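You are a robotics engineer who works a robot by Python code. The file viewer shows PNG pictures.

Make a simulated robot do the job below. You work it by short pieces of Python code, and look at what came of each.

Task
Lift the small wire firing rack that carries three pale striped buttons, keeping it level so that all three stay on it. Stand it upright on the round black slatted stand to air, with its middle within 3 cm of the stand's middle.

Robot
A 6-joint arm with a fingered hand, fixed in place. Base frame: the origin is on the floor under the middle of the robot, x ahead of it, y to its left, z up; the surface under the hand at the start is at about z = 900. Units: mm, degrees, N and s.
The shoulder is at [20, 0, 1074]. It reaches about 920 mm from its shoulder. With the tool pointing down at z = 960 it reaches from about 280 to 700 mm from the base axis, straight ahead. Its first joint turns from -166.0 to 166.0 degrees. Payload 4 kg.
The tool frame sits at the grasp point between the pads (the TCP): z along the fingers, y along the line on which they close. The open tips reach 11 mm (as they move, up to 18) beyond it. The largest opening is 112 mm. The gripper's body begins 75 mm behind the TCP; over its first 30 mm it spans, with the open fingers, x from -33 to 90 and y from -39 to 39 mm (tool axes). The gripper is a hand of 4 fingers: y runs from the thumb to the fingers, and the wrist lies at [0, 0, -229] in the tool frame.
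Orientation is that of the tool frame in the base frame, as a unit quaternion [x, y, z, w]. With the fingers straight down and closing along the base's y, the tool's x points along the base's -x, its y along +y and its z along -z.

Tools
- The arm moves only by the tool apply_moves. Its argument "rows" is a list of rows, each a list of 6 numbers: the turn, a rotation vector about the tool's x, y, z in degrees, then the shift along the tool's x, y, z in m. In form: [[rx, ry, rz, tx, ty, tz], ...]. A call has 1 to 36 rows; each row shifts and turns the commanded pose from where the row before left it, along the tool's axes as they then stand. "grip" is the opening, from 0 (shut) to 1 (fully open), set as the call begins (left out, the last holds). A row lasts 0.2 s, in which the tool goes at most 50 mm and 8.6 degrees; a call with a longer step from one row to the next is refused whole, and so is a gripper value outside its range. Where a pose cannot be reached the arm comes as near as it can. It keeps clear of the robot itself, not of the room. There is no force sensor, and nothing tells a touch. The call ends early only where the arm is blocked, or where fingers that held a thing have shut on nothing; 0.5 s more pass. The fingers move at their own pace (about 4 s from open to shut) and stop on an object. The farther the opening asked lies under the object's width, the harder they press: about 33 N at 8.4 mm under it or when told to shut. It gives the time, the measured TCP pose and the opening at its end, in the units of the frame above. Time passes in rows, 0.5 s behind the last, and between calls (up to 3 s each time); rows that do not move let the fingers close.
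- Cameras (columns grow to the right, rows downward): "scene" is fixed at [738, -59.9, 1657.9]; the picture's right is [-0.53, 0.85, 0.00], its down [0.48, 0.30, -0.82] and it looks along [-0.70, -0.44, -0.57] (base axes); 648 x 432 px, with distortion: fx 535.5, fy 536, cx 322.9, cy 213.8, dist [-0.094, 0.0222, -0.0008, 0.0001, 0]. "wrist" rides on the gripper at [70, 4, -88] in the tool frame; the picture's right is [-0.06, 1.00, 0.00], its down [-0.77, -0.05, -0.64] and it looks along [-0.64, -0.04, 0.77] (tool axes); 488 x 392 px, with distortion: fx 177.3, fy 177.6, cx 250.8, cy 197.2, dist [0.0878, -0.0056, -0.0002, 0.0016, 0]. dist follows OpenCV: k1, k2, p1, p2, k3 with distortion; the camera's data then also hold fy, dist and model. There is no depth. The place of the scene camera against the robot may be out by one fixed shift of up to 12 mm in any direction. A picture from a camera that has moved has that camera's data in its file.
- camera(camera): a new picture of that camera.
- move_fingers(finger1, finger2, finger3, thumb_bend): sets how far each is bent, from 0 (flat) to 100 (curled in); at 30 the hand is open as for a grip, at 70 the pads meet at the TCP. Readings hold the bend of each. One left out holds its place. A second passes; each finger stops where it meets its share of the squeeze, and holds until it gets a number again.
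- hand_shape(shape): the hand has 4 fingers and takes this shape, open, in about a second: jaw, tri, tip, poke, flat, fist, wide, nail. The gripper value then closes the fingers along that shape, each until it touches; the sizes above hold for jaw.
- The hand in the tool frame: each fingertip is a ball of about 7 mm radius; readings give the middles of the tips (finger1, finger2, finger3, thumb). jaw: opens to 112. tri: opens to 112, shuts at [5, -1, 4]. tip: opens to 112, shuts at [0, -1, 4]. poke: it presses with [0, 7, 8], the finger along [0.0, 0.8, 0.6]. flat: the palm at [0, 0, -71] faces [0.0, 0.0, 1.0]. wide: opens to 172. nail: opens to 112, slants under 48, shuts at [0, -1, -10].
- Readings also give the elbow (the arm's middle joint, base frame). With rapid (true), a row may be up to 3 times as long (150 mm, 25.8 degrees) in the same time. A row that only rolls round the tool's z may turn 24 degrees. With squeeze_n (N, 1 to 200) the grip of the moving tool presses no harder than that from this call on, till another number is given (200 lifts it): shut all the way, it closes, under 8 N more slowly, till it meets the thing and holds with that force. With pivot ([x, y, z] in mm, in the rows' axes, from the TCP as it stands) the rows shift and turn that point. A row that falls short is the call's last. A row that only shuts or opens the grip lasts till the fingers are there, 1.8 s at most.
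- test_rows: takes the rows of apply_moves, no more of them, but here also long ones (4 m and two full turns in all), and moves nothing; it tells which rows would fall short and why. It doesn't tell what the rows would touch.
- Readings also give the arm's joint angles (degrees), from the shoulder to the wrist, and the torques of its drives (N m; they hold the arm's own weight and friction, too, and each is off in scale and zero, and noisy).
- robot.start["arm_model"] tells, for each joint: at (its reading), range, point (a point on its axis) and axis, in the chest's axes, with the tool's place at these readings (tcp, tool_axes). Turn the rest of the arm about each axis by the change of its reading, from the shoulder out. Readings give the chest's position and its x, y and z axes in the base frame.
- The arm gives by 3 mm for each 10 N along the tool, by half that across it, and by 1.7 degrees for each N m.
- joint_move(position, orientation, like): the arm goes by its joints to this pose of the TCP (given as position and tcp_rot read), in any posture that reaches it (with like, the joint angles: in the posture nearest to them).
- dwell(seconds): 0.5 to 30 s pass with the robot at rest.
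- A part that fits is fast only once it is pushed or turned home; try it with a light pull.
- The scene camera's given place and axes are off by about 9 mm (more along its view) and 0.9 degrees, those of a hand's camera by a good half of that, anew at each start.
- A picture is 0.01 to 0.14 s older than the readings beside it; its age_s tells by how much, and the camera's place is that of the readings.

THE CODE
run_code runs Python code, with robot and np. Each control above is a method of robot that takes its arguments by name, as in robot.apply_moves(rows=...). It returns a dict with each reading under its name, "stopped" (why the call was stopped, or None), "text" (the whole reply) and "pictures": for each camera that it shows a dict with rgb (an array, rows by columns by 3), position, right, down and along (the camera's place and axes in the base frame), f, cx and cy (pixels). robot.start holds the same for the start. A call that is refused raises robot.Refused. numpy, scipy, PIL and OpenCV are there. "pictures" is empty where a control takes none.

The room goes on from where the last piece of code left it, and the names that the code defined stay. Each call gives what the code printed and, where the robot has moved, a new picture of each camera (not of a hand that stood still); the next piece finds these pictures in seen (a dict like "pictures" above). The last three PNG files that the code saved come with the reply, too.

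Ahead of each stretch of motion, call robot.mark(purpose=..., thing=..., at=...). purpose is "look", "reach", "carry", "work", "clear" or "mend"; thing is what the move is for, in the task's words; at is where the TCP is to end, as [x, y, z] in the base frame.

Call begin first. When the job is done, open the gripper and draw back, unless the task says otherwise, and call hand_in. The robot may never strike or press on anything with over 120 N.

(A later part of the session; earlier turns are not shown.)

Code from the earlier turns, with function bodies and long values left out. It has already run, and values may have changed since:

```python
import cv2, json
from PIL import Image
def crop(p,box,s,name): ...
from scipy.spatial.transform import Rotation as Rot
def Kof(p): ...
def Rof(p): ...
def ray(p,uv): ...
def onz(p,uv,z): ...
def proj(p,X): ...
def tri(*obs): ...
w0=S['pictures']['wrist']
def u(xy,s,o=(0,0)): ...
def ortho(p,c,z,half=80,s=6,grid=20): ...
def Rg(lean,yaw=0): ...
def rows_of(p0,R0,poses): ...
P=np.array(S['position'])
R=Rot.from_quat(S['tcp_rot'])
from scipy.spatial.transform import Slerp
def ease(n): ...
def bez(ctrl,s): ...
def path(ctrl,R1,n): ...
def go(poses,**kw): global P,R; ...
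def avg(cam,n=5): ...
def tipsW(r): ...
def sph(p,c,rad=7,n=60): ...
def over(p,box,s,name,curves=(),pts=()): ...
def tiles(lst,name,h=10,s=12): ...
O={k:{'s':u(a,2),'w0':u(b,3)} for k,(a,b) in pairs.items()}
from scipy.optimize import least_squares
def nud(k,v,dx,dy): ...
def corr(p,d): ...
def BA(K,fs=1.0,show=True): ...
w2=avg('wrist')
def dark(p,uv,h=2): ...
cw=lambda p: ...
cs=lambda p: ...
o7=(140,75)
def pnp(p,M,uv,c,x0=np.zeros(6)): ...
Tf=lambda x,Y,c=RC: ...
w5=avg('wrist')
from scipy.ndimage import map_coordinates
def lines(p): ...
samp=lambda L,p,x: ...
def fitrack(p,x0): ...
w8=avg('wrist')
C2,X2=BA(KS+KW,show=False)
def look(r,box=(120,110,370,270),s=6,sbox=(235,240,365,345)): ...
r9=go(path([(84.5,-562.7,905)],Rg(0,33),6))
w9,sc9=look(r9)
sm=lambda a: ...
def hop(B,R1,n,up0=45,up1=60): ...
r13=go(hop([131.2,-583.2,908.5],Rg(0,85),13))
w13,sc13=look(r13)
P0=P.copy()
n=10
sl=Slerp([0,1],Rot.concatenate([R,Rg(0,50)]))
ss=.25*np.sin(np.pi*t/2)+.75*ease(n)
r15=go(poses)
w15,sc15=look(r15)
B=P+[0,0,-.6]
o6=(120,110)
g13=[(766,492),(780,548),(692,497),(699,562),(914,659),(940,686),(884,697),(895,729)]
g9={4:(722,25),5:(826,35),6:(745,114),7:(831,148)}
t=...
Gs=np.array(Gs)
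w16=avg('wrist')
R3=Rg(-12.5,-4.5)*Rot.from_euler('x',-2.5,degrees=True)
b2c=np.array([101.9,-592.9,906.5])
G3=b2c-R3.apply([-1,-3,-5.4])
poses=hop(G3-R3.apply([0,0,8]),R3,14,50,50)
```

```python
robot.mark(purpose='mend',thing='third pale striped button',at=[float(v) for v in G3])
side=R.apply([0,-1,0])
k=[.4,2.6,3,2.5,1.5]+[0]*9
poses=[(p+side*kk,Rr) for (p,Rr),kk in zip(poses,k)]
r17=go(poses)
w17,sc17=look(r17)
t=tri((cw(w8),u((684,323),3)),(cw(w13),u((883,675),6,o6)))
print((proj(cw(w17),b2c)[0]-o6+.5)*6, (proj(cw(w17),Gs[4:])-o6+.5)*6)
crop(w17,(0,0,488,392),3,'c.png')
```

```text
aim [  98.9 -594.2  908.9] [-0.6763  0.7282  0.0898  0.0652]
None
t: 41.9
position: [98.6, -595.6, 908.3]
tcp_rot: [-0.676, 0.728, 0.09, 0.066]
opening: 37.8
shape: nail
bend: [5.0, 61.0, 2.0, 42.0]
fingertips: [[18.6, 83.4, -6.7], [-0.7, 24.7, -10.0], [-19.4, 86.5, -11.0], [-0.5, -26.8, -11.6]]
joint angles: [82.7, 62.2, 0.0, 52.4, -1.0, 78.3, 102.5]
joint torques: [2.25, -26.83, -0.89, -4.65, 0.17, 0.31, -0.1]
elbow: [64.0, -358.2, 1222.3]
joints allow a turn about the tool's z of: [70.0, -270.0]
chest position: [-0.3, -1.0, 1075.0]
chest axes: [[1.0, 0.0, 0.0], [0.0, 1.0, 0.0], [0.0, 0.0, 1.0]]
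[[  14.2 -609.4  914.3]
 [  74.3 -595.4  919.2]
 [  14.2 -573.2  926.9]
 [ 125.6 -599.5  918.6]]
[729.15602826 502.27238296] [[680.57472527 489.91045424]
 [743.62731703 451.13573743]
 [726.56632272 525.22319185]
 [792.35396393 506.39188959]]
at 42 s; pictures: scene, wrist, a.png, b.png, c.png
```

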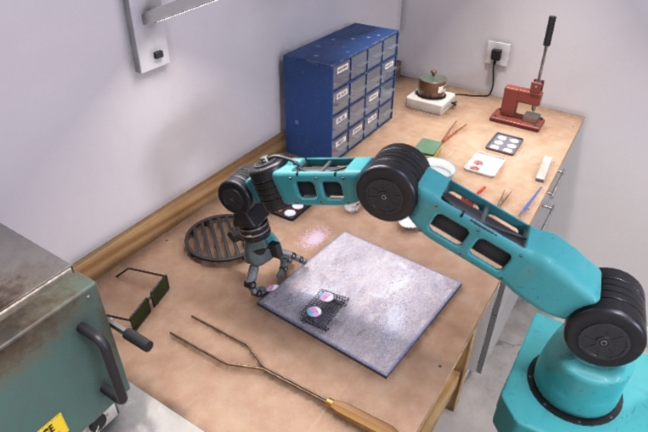

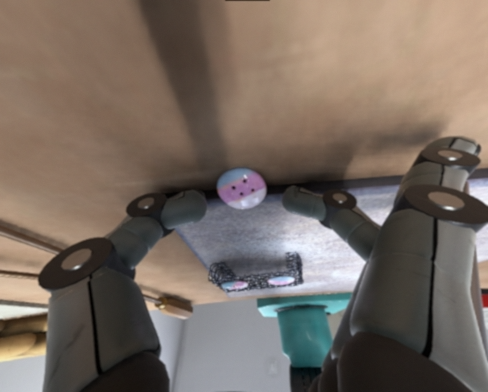

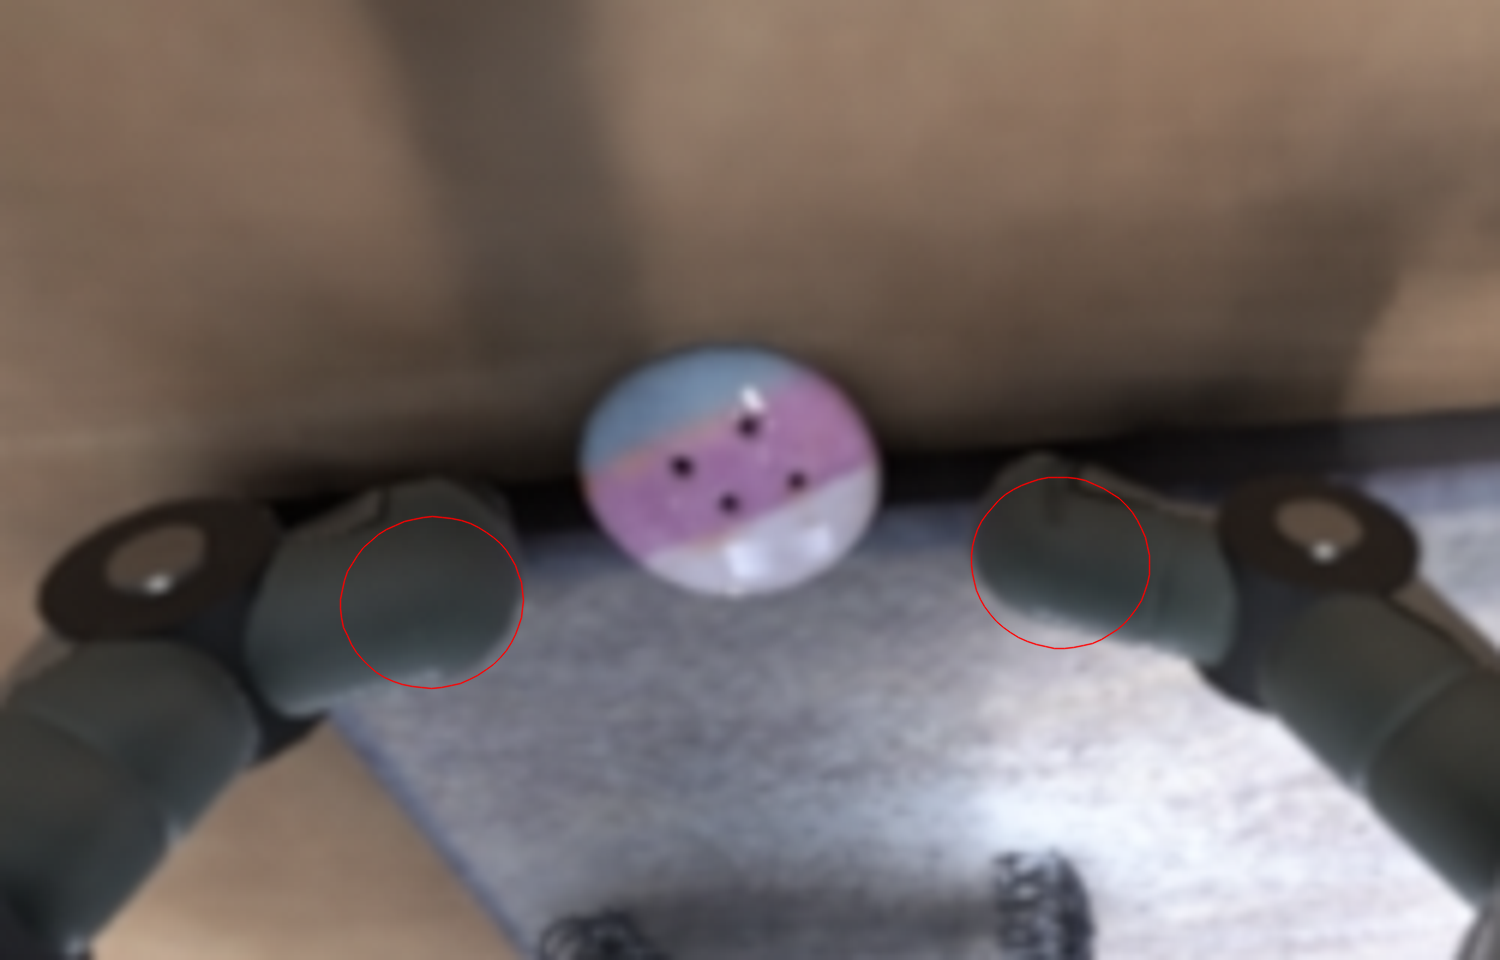

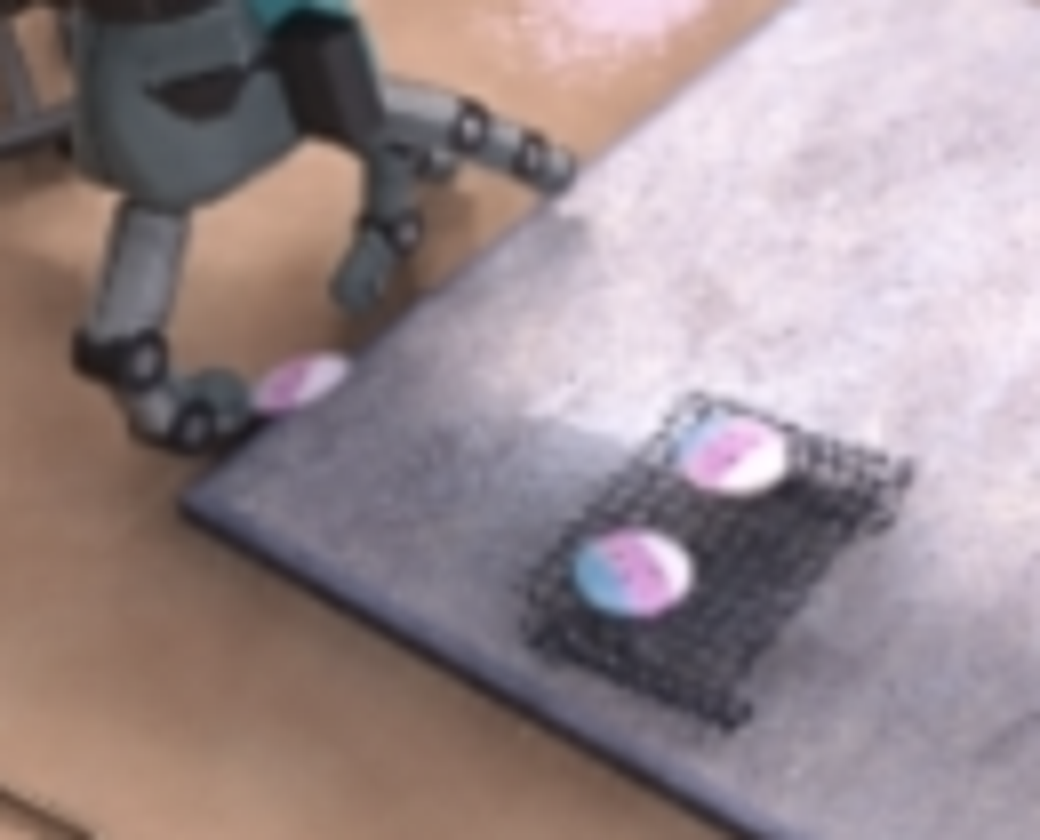

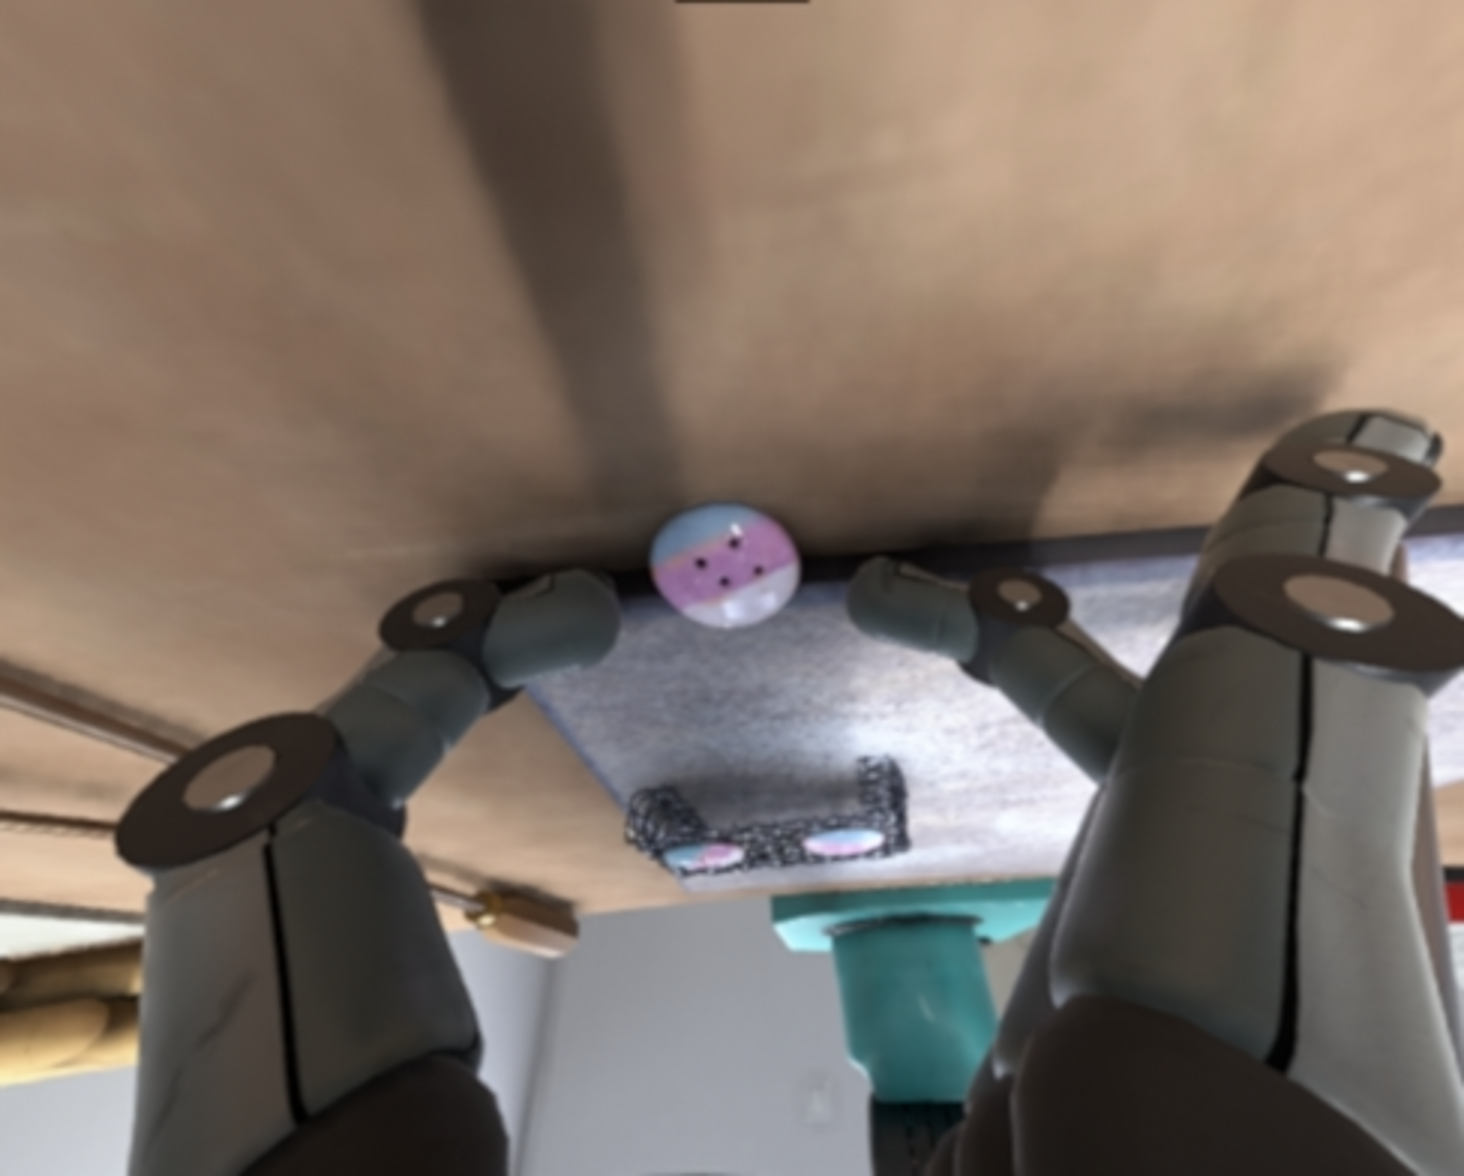

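```python
def outline(p,c,r0,n=72):
    # strongest colour edge along rays from c; r0: function of angle giving first guess
    im=cv2.GaussianBlur(np.asarray(p['rgb']).astype(np.float32),(0,0),.5); out=[]
    for a in np.linspace(0,2*np.pi,n,endpoint=False):
        rs=r0(a)+np.arange(-2.5,2.5,.1); xs=c[0]+rs*np.cos(a); ys=c[1]+rs*np.sin(a)
        v=np.stack([map_coordinates(im[...,k],[ys,xs],order=3) for k in range(3)],1)
        g=np.linalg.norm(np.gradient(v,axis=0),axis=1); i=g.argmax(); out.append((xs[i],ys[i],g[i]))
    return np.array(out)
def guess(p,Y,c):
    q=proj(p,Y)-c; a=np.arctan2(q[:,1],q[:,0]); r=np.hypot(*q.T); return lambda t:np.interp(t,a,r,period=2*np.pi)
th=np.linspace(0,2*np.pi,90); circ=np.stack([np.cos(th),np.sin(th),0*th],1)
shape={}
for b in('b1','b2','b3'):
    c=proj(C2['w2'],X2[b])[0]; o=outline(w2,c,guess(C2['w2'],X2[b]+13.6*circ,c))
    Y=np.array([onz(C2['w2'],q[:2],X2[b][2]) for q in o])-X2[b]; a=np.arctan2(Y[:,1],Y[:,0])
    F=lambda a:np.stack([a*0+1]+[f(k*a) for k in(1,2,3) for f in(np.cos,np.sin)],1)
    shape[b]=np.linalg.lstsq(F(a),np.hypot(Y[:,0],Y[:,1]),rcond=None)[0]; print(b,X2[b].round(1),shape[b].round(2)); shape[b][1:3]=0
R00=Rot.from_quat([0,1,0,0]); tc=dict(w0); tc['position']=np.array([70,4,-88.])
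for k in('right','down','along'): tc[k]=R00.inv().apply(w0[k])
tc=cw(tc)
def intool(p,r,b,Rb,cc,ab):
    c=np.array(u(cc,6,o6)); o=outline(p,c,lambda t:1/np.hypot(np.cos(t)/ab[0],np.sin(t)/ab[1])/6)
    Rt=Rot.from_quat(r['tcp_rot']).inv()*Rb; n=Rt.apply([0,0,1]); D=np.array([ray(tc,q[:2])[1] for q in o]); o0=tc['position']
    def f(x):
        Y=Rt.inv().apply(o0+D*(((x-o0)@n)/(D@n))[:,None]-x); return np.hypot(Y[:,0],Y[:,1])-F(np.arctan2(Y[:,1],Y[:,0]))@shape[b]
    s=least_squares(f,[0,0,-4.],loss='soft_l1',f_scale=.15); print(b,'tool frame',s.x.round(1),'med',np.median(abs(s.fun)).round(2),'world',(Rot.from_quat(r['tcp_rot']).apply(s.x)+r['position']).round(1)); return s.x
I=Rot.identity()
intool(w9,r9,'b1',I,(757,497),(150,130)); intool(w13,r13,'b3',I,(733,495),(151,122))
intool(w17,r17,'b2',Rot.from_rotvec(np.radians(27)*np.array([.997,-.08,0]))*Rot.from_euler('z',8,degrees=True),(731,470),(150,127))
print((proj(tc,[[0,-3,-5],[0,-3,0],[3,-3,-5]])-o6+.5)*6)
print(tri((cw(w5),u((830,95),7,o7)),(cw(w17),u((731,472),6,o6))))
```

```text
b1 [  87.2 -550.1  927.3] [13.72  0.33  0.24 -0.31 -0.34 -0.06  0.03]
b2 [ 107.6 -523.3  927.3] [13.32  0.11  0.07  0.04 -0.51 -0.01 -0.05]
b3 [ 130.9 -545.   927.3] [13.8   0.11  0.22  0.03 -0.33  0.05  0.  ]
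b1 tool frame [-0.3 -1.  -2.3] med 0.09 world [  84.8 -561.3  907.4]
b3 tool frame [-0.4 -3.3 -0.9] med 0.06 world [ 130.2 -580.8  908.9]
b2 tool frame [-1.3 -3.7  4.6] med 0.33 world [ 102.3 -593.6  904. ]
[[734.38041108 531.70010607]
 [736.28353474 496.64275317]
 [731.28403566 505.2865414 ]]
(array([ 101.7, -594.1,  903.9]), [0.2, 0.2])
at 42 s; pictures: none, as the robot has not moved
```

```python
for tl in (24,27,30,33,36):
    for yw in(-15,-8,0):
        print(tl,yw,end=' '); intool(w17,r17,'b2',Rot.from_rotvec(np.radians(tl)*np.array([.997,-.08,0]))*Rot.from_euler('z',yw,degrees=True),(731,470),(150,127))
Image.fromarray(np.hstack([ortho(cw(w17),(102,-592),907.2,half=40,s=8,grid=10),ortho(cw(w17),(102,-592),900.5,half=40,s=8,grid=10)])).save('a.png')
```

```text
24 -15 b2 tool frame [-0.8 -3.6  3.7] med 0.49 world [ 102.1 -594.3  904.7]
24 -8 b2 tool frame [-0.7 -3.6  3.6] med 0.4 world [ 102.1 -594.4  904.8]
24 0 b2 tool frame [-0.6 -3.6  3.5] med 0.32 world [ 102.1 -594.5  904.9]
27 -15 b2 tool frame [-1.4 -3.7  4.7] med 0.59 world [ 102.3 -593.4  903.9]
27 -8 b2 tool frame [-1.4 -3.7  4.6] med 0.51 world [ 102.3 -593.5  903.9]
27 0 b2 tool frame [-1.3 -3.7  4.6] med 0.41 world [ 102.3 -593.5  904. ]
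30 -15 b2 tool frame [-1.9 -3.8  5.5] med 0.68 world [ 102.4 -592.8  903.2]
30 -8 b2 tool frame [-1.9 -3.8  5.5] med 0.62 world [ 102.4 -592.8  903.2]
30 0 b2 tool frame [-1.9 -3.8  5.5] med 0.5 world [ 102.4 -592.8  903.2]
33 -15 b2 tool frame [-2.3 -3.9  6.2] med 0.77 world [ 102.5 -592.2  902.6]
33 -8 b2 tool frame [-2.3 -3.9  6.2] med 0.71 world [ 102.5 -592.2  902.6]
33 0 b2 tool frame [-2.4 -3.9  6.2] med 0.6 world [ 102.5 -592.2  902.6]
36 -15 b2 tool frame [-2.7 -3.9  6.8] med 0.85 world [ 102.5 -591.8  902.1]
36 -8 b2 tool frame [-2.7 -3.9  6.8] med 0.77 world [ 102.5 -591.8  902.1]
36 0 b2 tool frame [-2.7 -3.9  6.8] med 0.66 world [ 102.6 -591.7  902.1]
at 42 s; pictures: a.png
```

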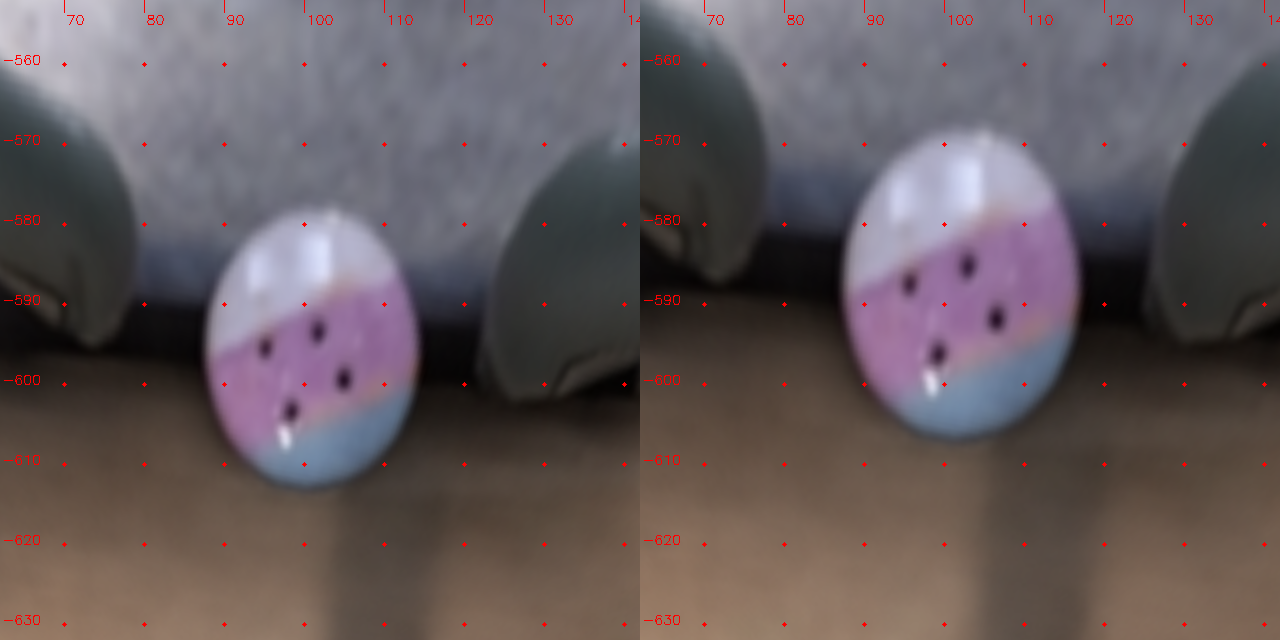

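```python
r18=go(path([P+R.apply([0,-.5,6.7])],R,3))
w18,sc18=look(r18)
intool(w18,r18,'b2',Rot.from_rotvec(np.radians(25)*np.array([.997,-.08,0]))*Rot.from_euler('z',15,degrees=True),(733,513),(157,127))
```

```text
aim [  99.2 -592.8  902.4] [-0.6763  0.7282  0.0898  0.0652]
None
t: 42.8
position: [98.7, -593.9, 900.7]
tcp_rot: [-0.676, 0.728, 0.09, 0.066]
opening: 37.8
shape: nail
bend: [5.0, 61.0, 2.0, 42.0]
fingertips: [[18.6, 83.4, -6.7], [-0.7, 24.7, -10.0], [-19.4, 86.5, -11.0], [-0.5, -26.8, -11.6]]
joint angles: [82.7, 62.3, 0.0, 53.3, -0.9, 77.2, 102.4]
joint torques: [1.87, -26.36, -1.02, -5.01, 0.01, 0.54, -0.06]
elbow: [65.6, -354.0, 1221.5]
joints allow a turn about the tool's z of: [70.0, -270.0]
chest position: [-0.3, -1.0, 1075.0]
chest axes: [[1.0, 0.0, 0.0], [0.0, 1.0, 0.0], [0.0, 0.0, 1.0]]
[[  14.3 -607.7  906.7]
 [  74.4 -593.7  911.6]
 [  14.3 -571.5  919.3]
 [ 125.7 -597.8  911. ]]
b2 tool frame [-0.9 -3.5 -3. ] med 0.18 world [ 102.3 -593.9  903.7]
at 43 s; pictures: scene, wrist, a.png, b.png
```

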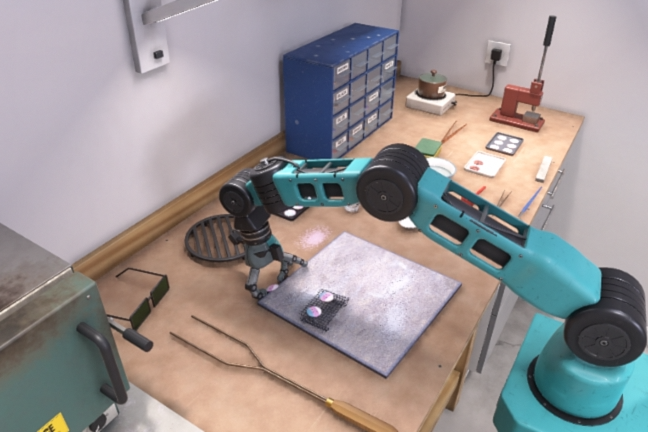

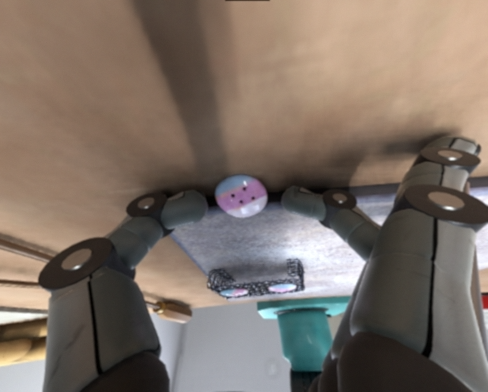

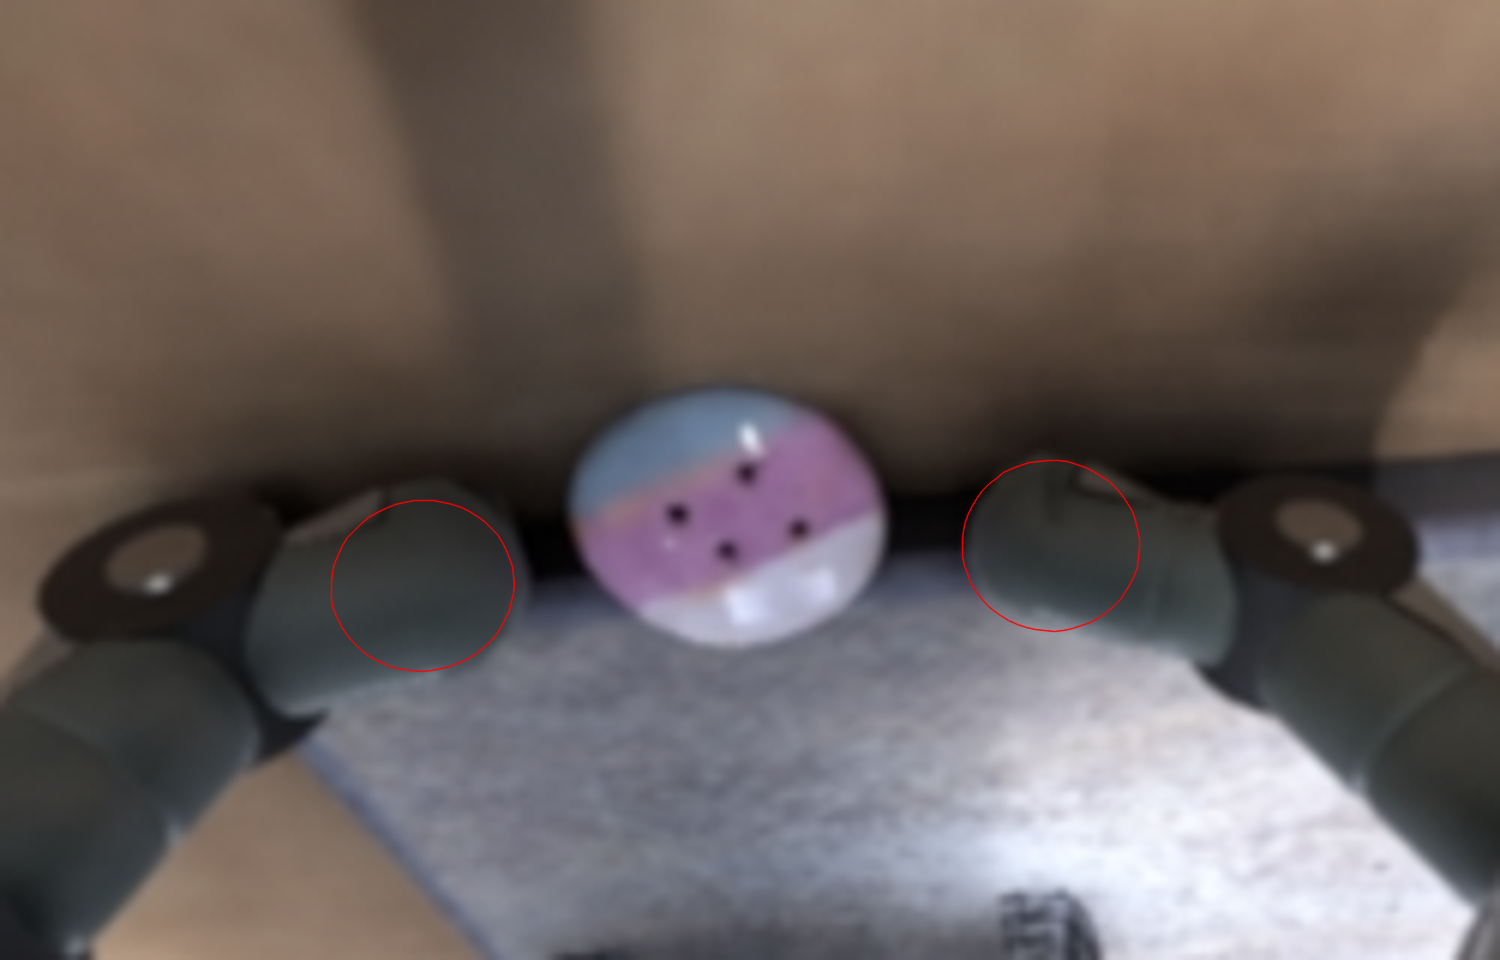

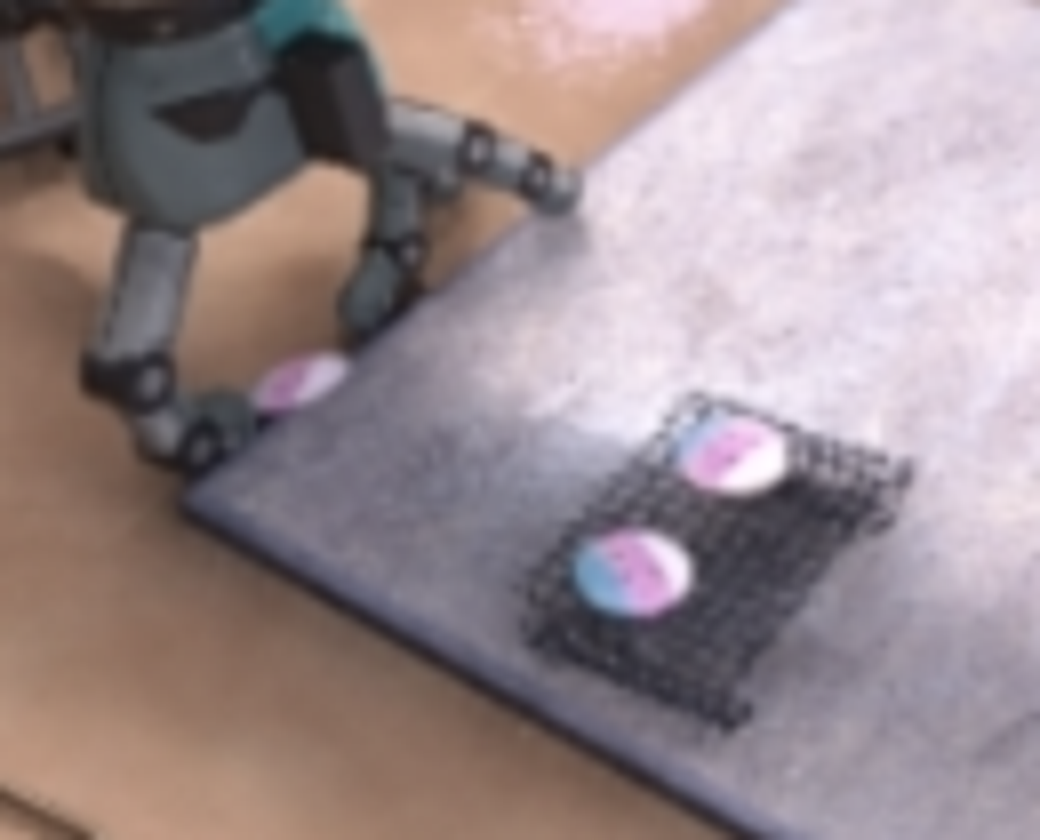

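```python
r19=go([(P,R)]*2,grip=0,squeeze_n=5)
w19,sc19=look(r19)
Image.fromarray(np.hstack([ortho(cw(w16),(105,-465),926,half=55,s=7,grid=10),ortho(cs(sc19),(105,-465),926.5,half=55,s=7,grid=10)])).save('c.png')
```

```text
aim [  99.2 -592.8  902.4] [-0.6763  0.7282  0.0898  0.0652]
None
t: 44.7
position: [97.5, -592.7, 902.7]
tcp_rot: [-0.677, 0.728, 0.091, 0.066]
opening: 18.8
shape: nail
bend: [12.0, 70.0, 12.0, 50.0]
fingertips: [[19.2, 78.7, -3.6], [-0.6, 15.2, -9.5], [-18.6, 77.8, -3.1], [0.3, -21.1, -11.0]]
joint angles: [82.6, 62.3, 0.0, 53.2, -0.5, 77.4, 102.1]
joint torques: [0.85, -25.08, -0.87, -4.33, -0.08, 0.28, -0.12]
elbow: [65.6, -354.0, 1221.5]
joints allow a turn about the tool's z of: [70.0, -270.0]
chest position: [-0.3, -0.9, 1075.0]
chest axes: [[1.0, 0.0, 0.0], [0.0, 1.0, -0.0001], [0.0, 0.0001, 1.0]]
[[  17.7 -606.8  905.4]
 [  82.7 -593.2  912.7]
 [  21.4 -570.   913.1]
 [ 118.8 -596.9  912.4]]
at 45 s; pictures: scene, wrist, a.png, b.png, c.png
```

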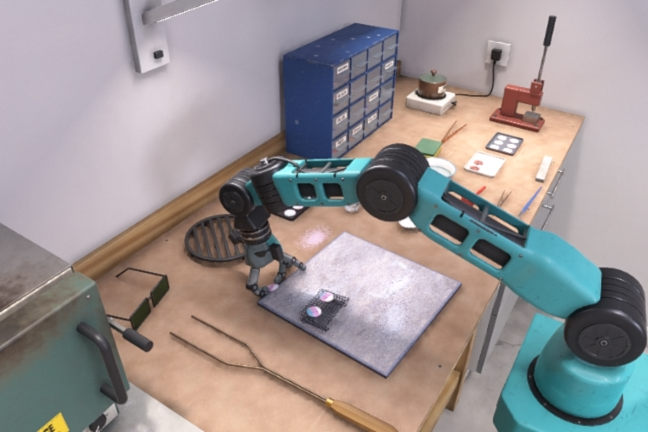

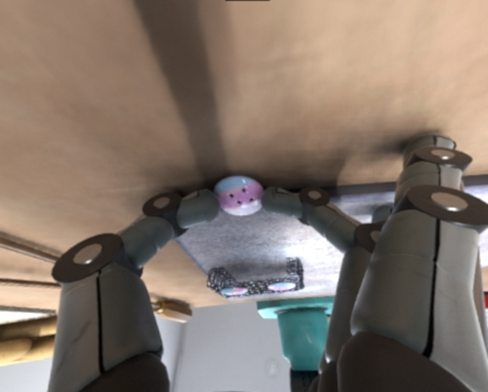

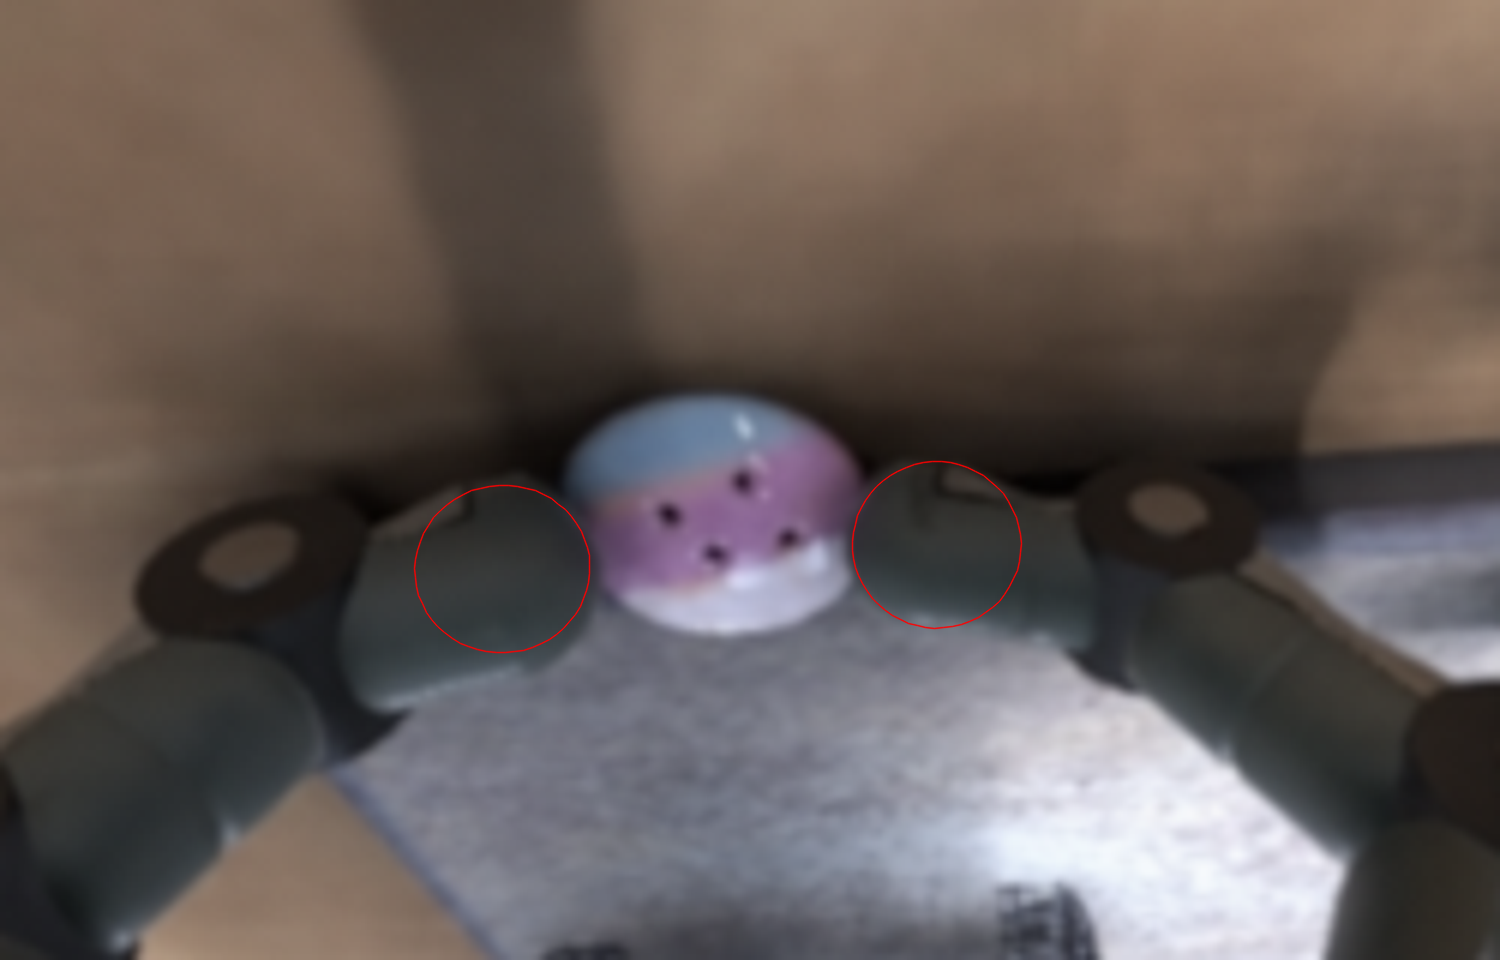

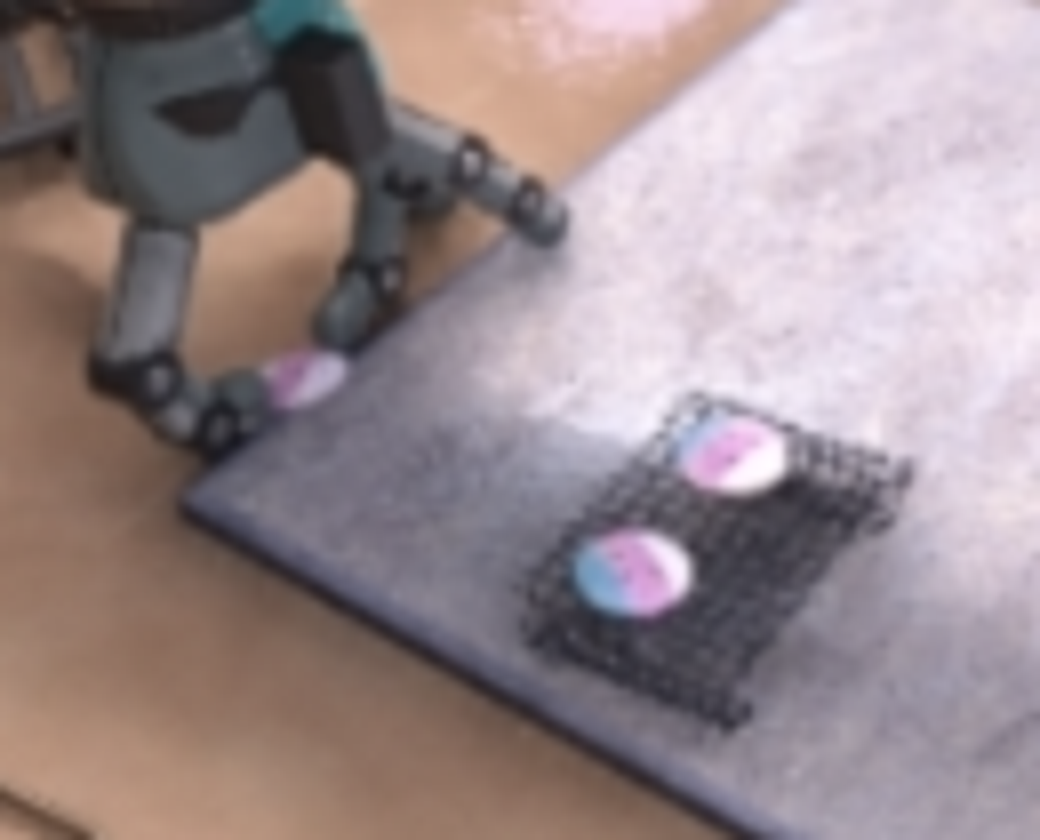

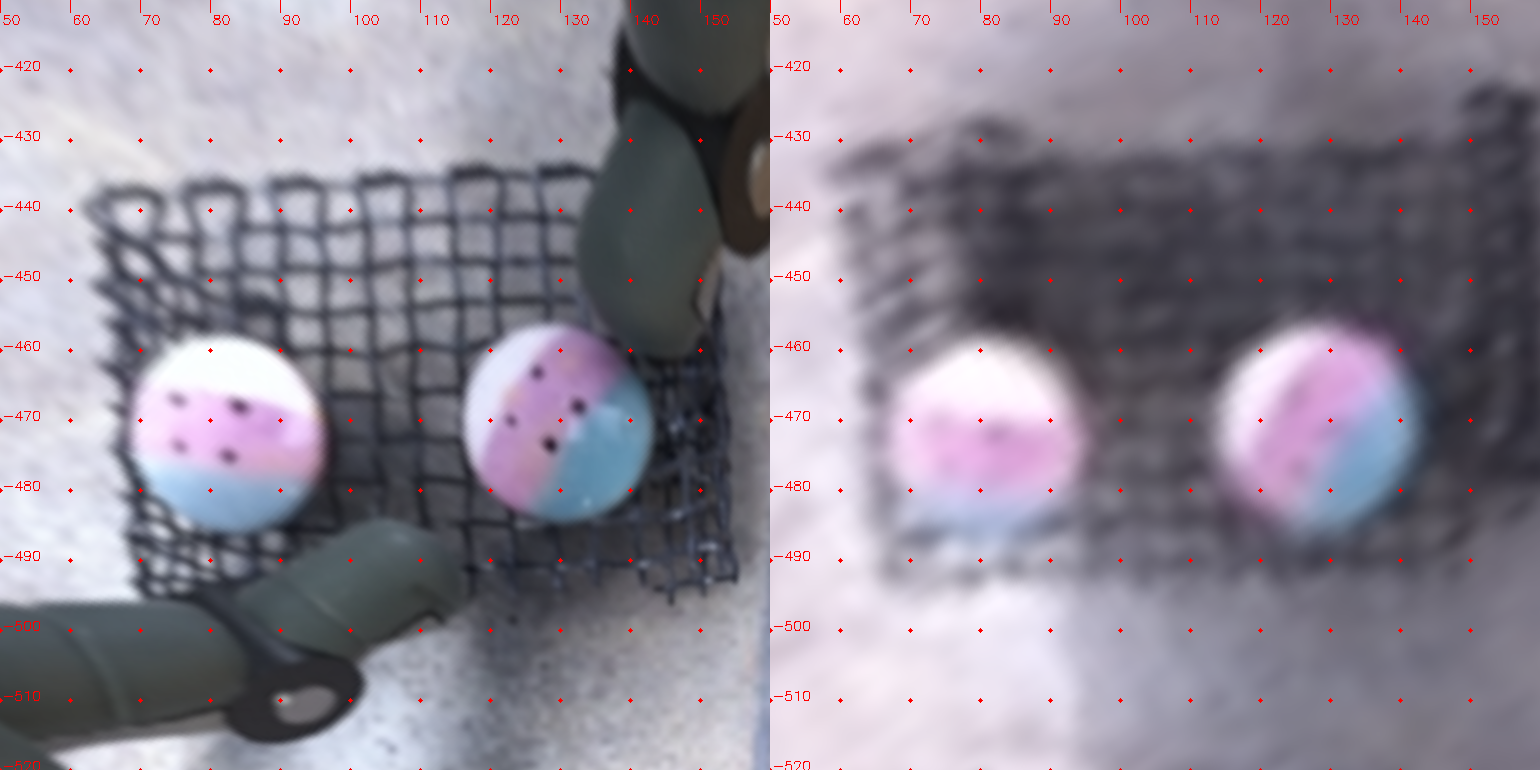

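```python
B=np.array([102,-450.3,925.5]); P0=P.copy()
robot.mark(purpose='mend',thing='third pale striped button',at=B.tolist())
n=10; sl=Slerp([0,1],Rot.concatenate([R,Rg(0,2.3)]))
t=np.arange(1,n+1)/n; ss=.25*np.sin(np.pi*t/2)+.75*ease(n)
poses=[(P0+[0,0,d],R) for d in (3,9,17)]+[(bez([P0+[0,0,17],P0+[0,0,55],B+[0,0,28],B],s),sl(min(s*1.15,1))) for s in ss]
r20=go(poses)
w20,sc20=look(r20)
Image.fromarray(ortho(cw(w20),(105,-465),926,half=55,s=7,grid=10)).save('c.png')
```

```text
aim [ 102.  -450.3  925.5] [-0.7212  0.6928 -0.      0.    ]
None
t: 47.7
position: [101.8, -450.7, 923.2]
tcp_rot: [0.722, -0.692, -0.003, -0.001]
opening: 18.5
shape: nail
bend: [16.0, 71.0, 15.0, 50.0]
fingertips: [[18.6, 74.5, -1.5], [0.0, 14.7, -9.7], [-19.4, 76.3, -1.5], [-0.5, -19.2, -11.3]]
joint angles: [79.7, 34.4, 0.0, 109.2, 0.2, 36.6, 97.8]
joint torques: [1.65, -18.45, -0.9, -3.71, 0.09, 0.25, -0.06]
elbow: [66.7, -244.8, 1373.5]
joints allow a turn about the tool's z of: [70.0, -270.0]
chest position: [-0.3, -1.0, 1075.0]
chest axes: [[1.0, 0.0, 0.0], [0.0, 1.0, 0.0], [0.0, 0.0, 1.0]]
[[  28.2 -472.5  924.8]
 [  87.1 -451.4  932.9]
 [  24.8 -434.6  925. ]
 [ 121.  -449.4  934.5]]
at 48 s; pictures: scene, wrist, a.png, b.png, c.png
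```

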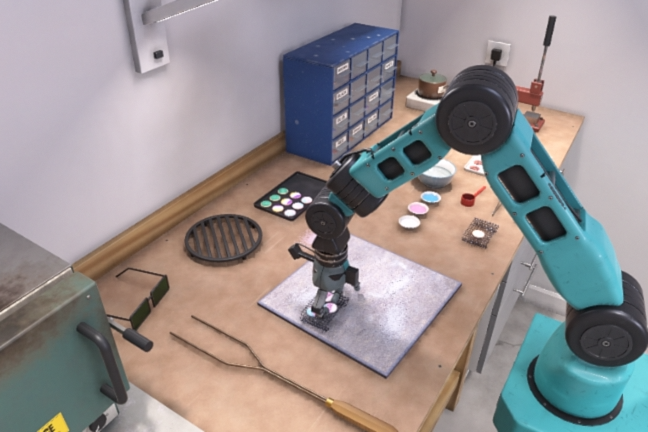

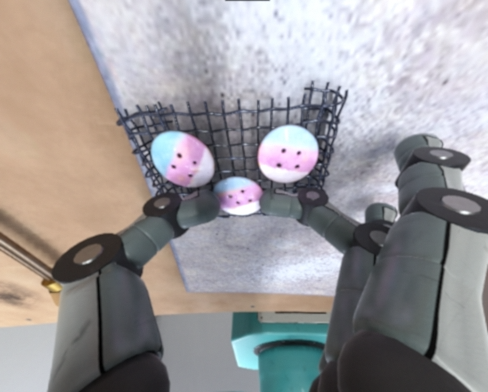

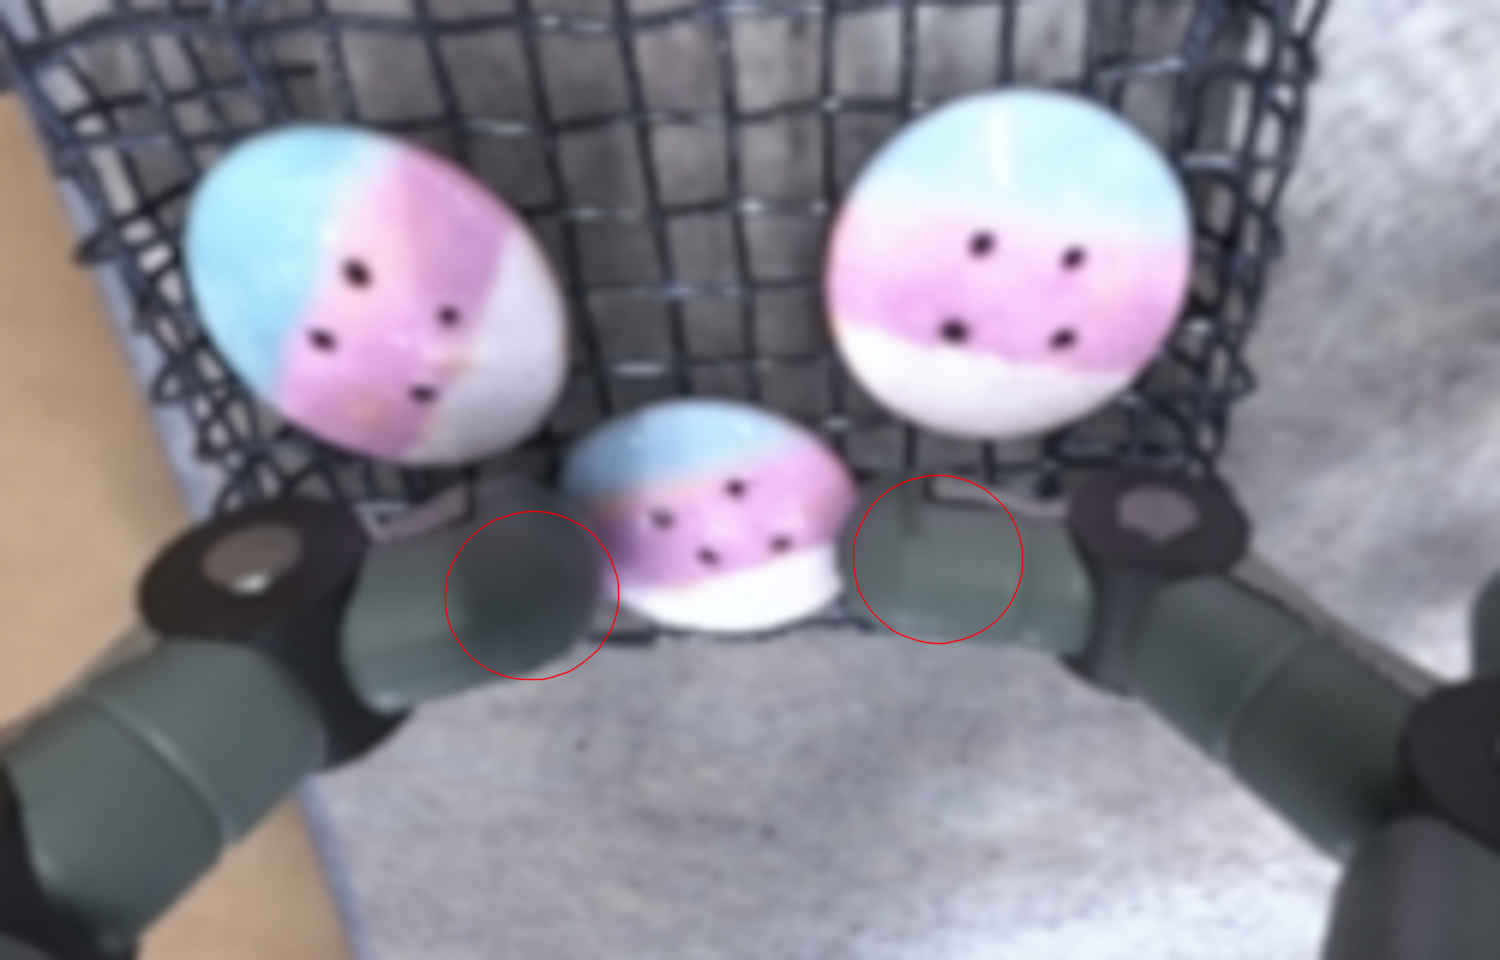

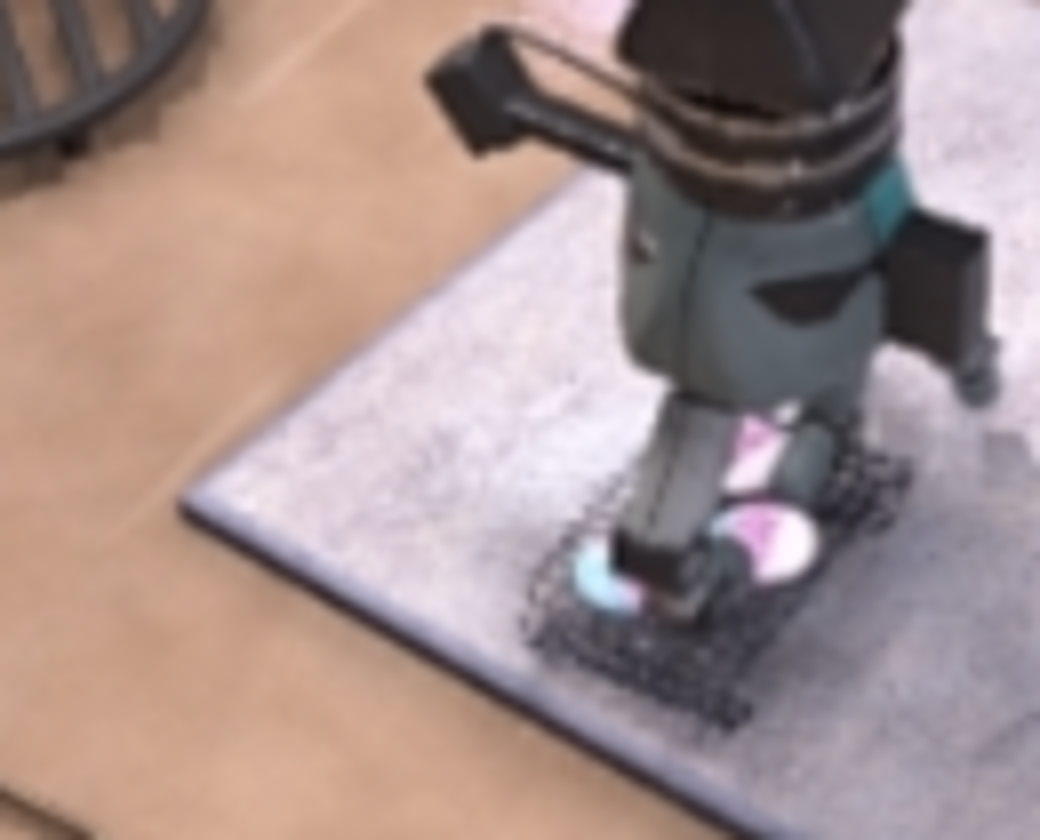

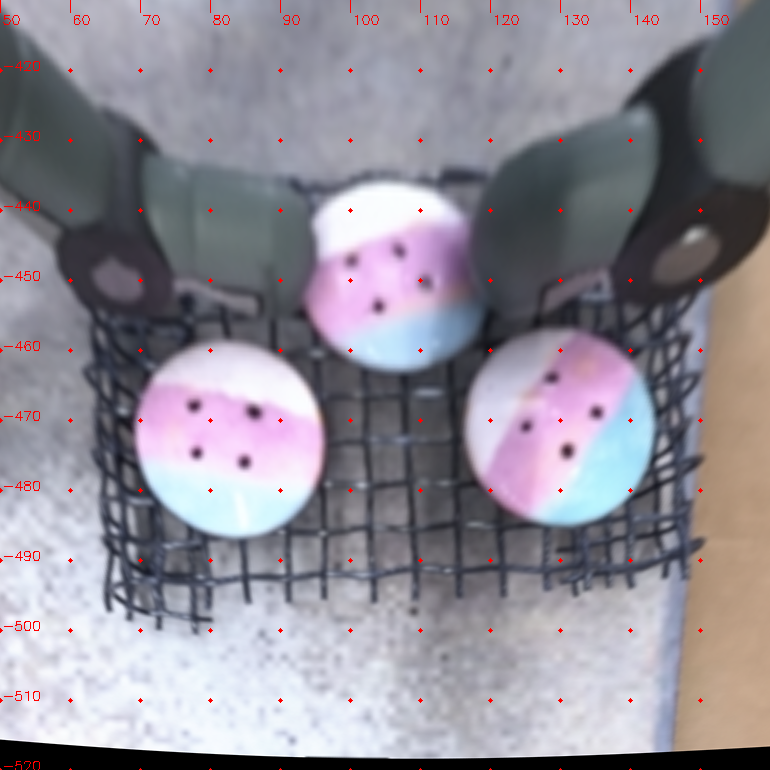

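```python
r21=go([(P,R)]*2,grip=39/112)
w21,sc21=look(r21)
Image.fromarray(ortho(cw(w21),(105,-465),926,half=55,s=7,grid=10)).save('c.png')
```

```text
aim [ 102.  -450.3  925.5] [-0.7212  0.6928 -0.      0.    ]
None
t: 49.1
position: [101.8, -450.9, 923.4]
tcp_rot: [0.722, -0.692, -0.003, -0.001]
opening: 39.5
shape: nail
bend: [5.0, 60.0, 2.0, 42.0]
fingertips: [[18.5, 82.4, -7.2], [-0.5, 25.9, -9.7], [-19.3, 86.6, -9.9], [0.3, -28.8, -10.7]]
joint angles: [79.7, 34.4, 0.0, 109.2, 0.2, 36.6, 97.8]
joint torques: [1.87, -18.25, -0.98, -3.48, 0.15, 0.21, -0.08]
elbow: [66.7, -244.8, 1373.5]
joints allow a turn about the tool's z of: [70.0, -270.0]
chest position: [-0.3, -1.0, 1075.0]
chest axes: [[1.0, 0.0, 0.0], [0.0, 1.0, 0.0], [0.0, 0.0, 1.0]]
[[  20.3 -472.9  930.7]
 [  75.9 -451.6  933.2]
 [  14.5 -435.3  933.6]
 [ 130.6 -450.   934. ]]
at 49 s; pictures: scene, wrist, a.png, b.png, c.png
```

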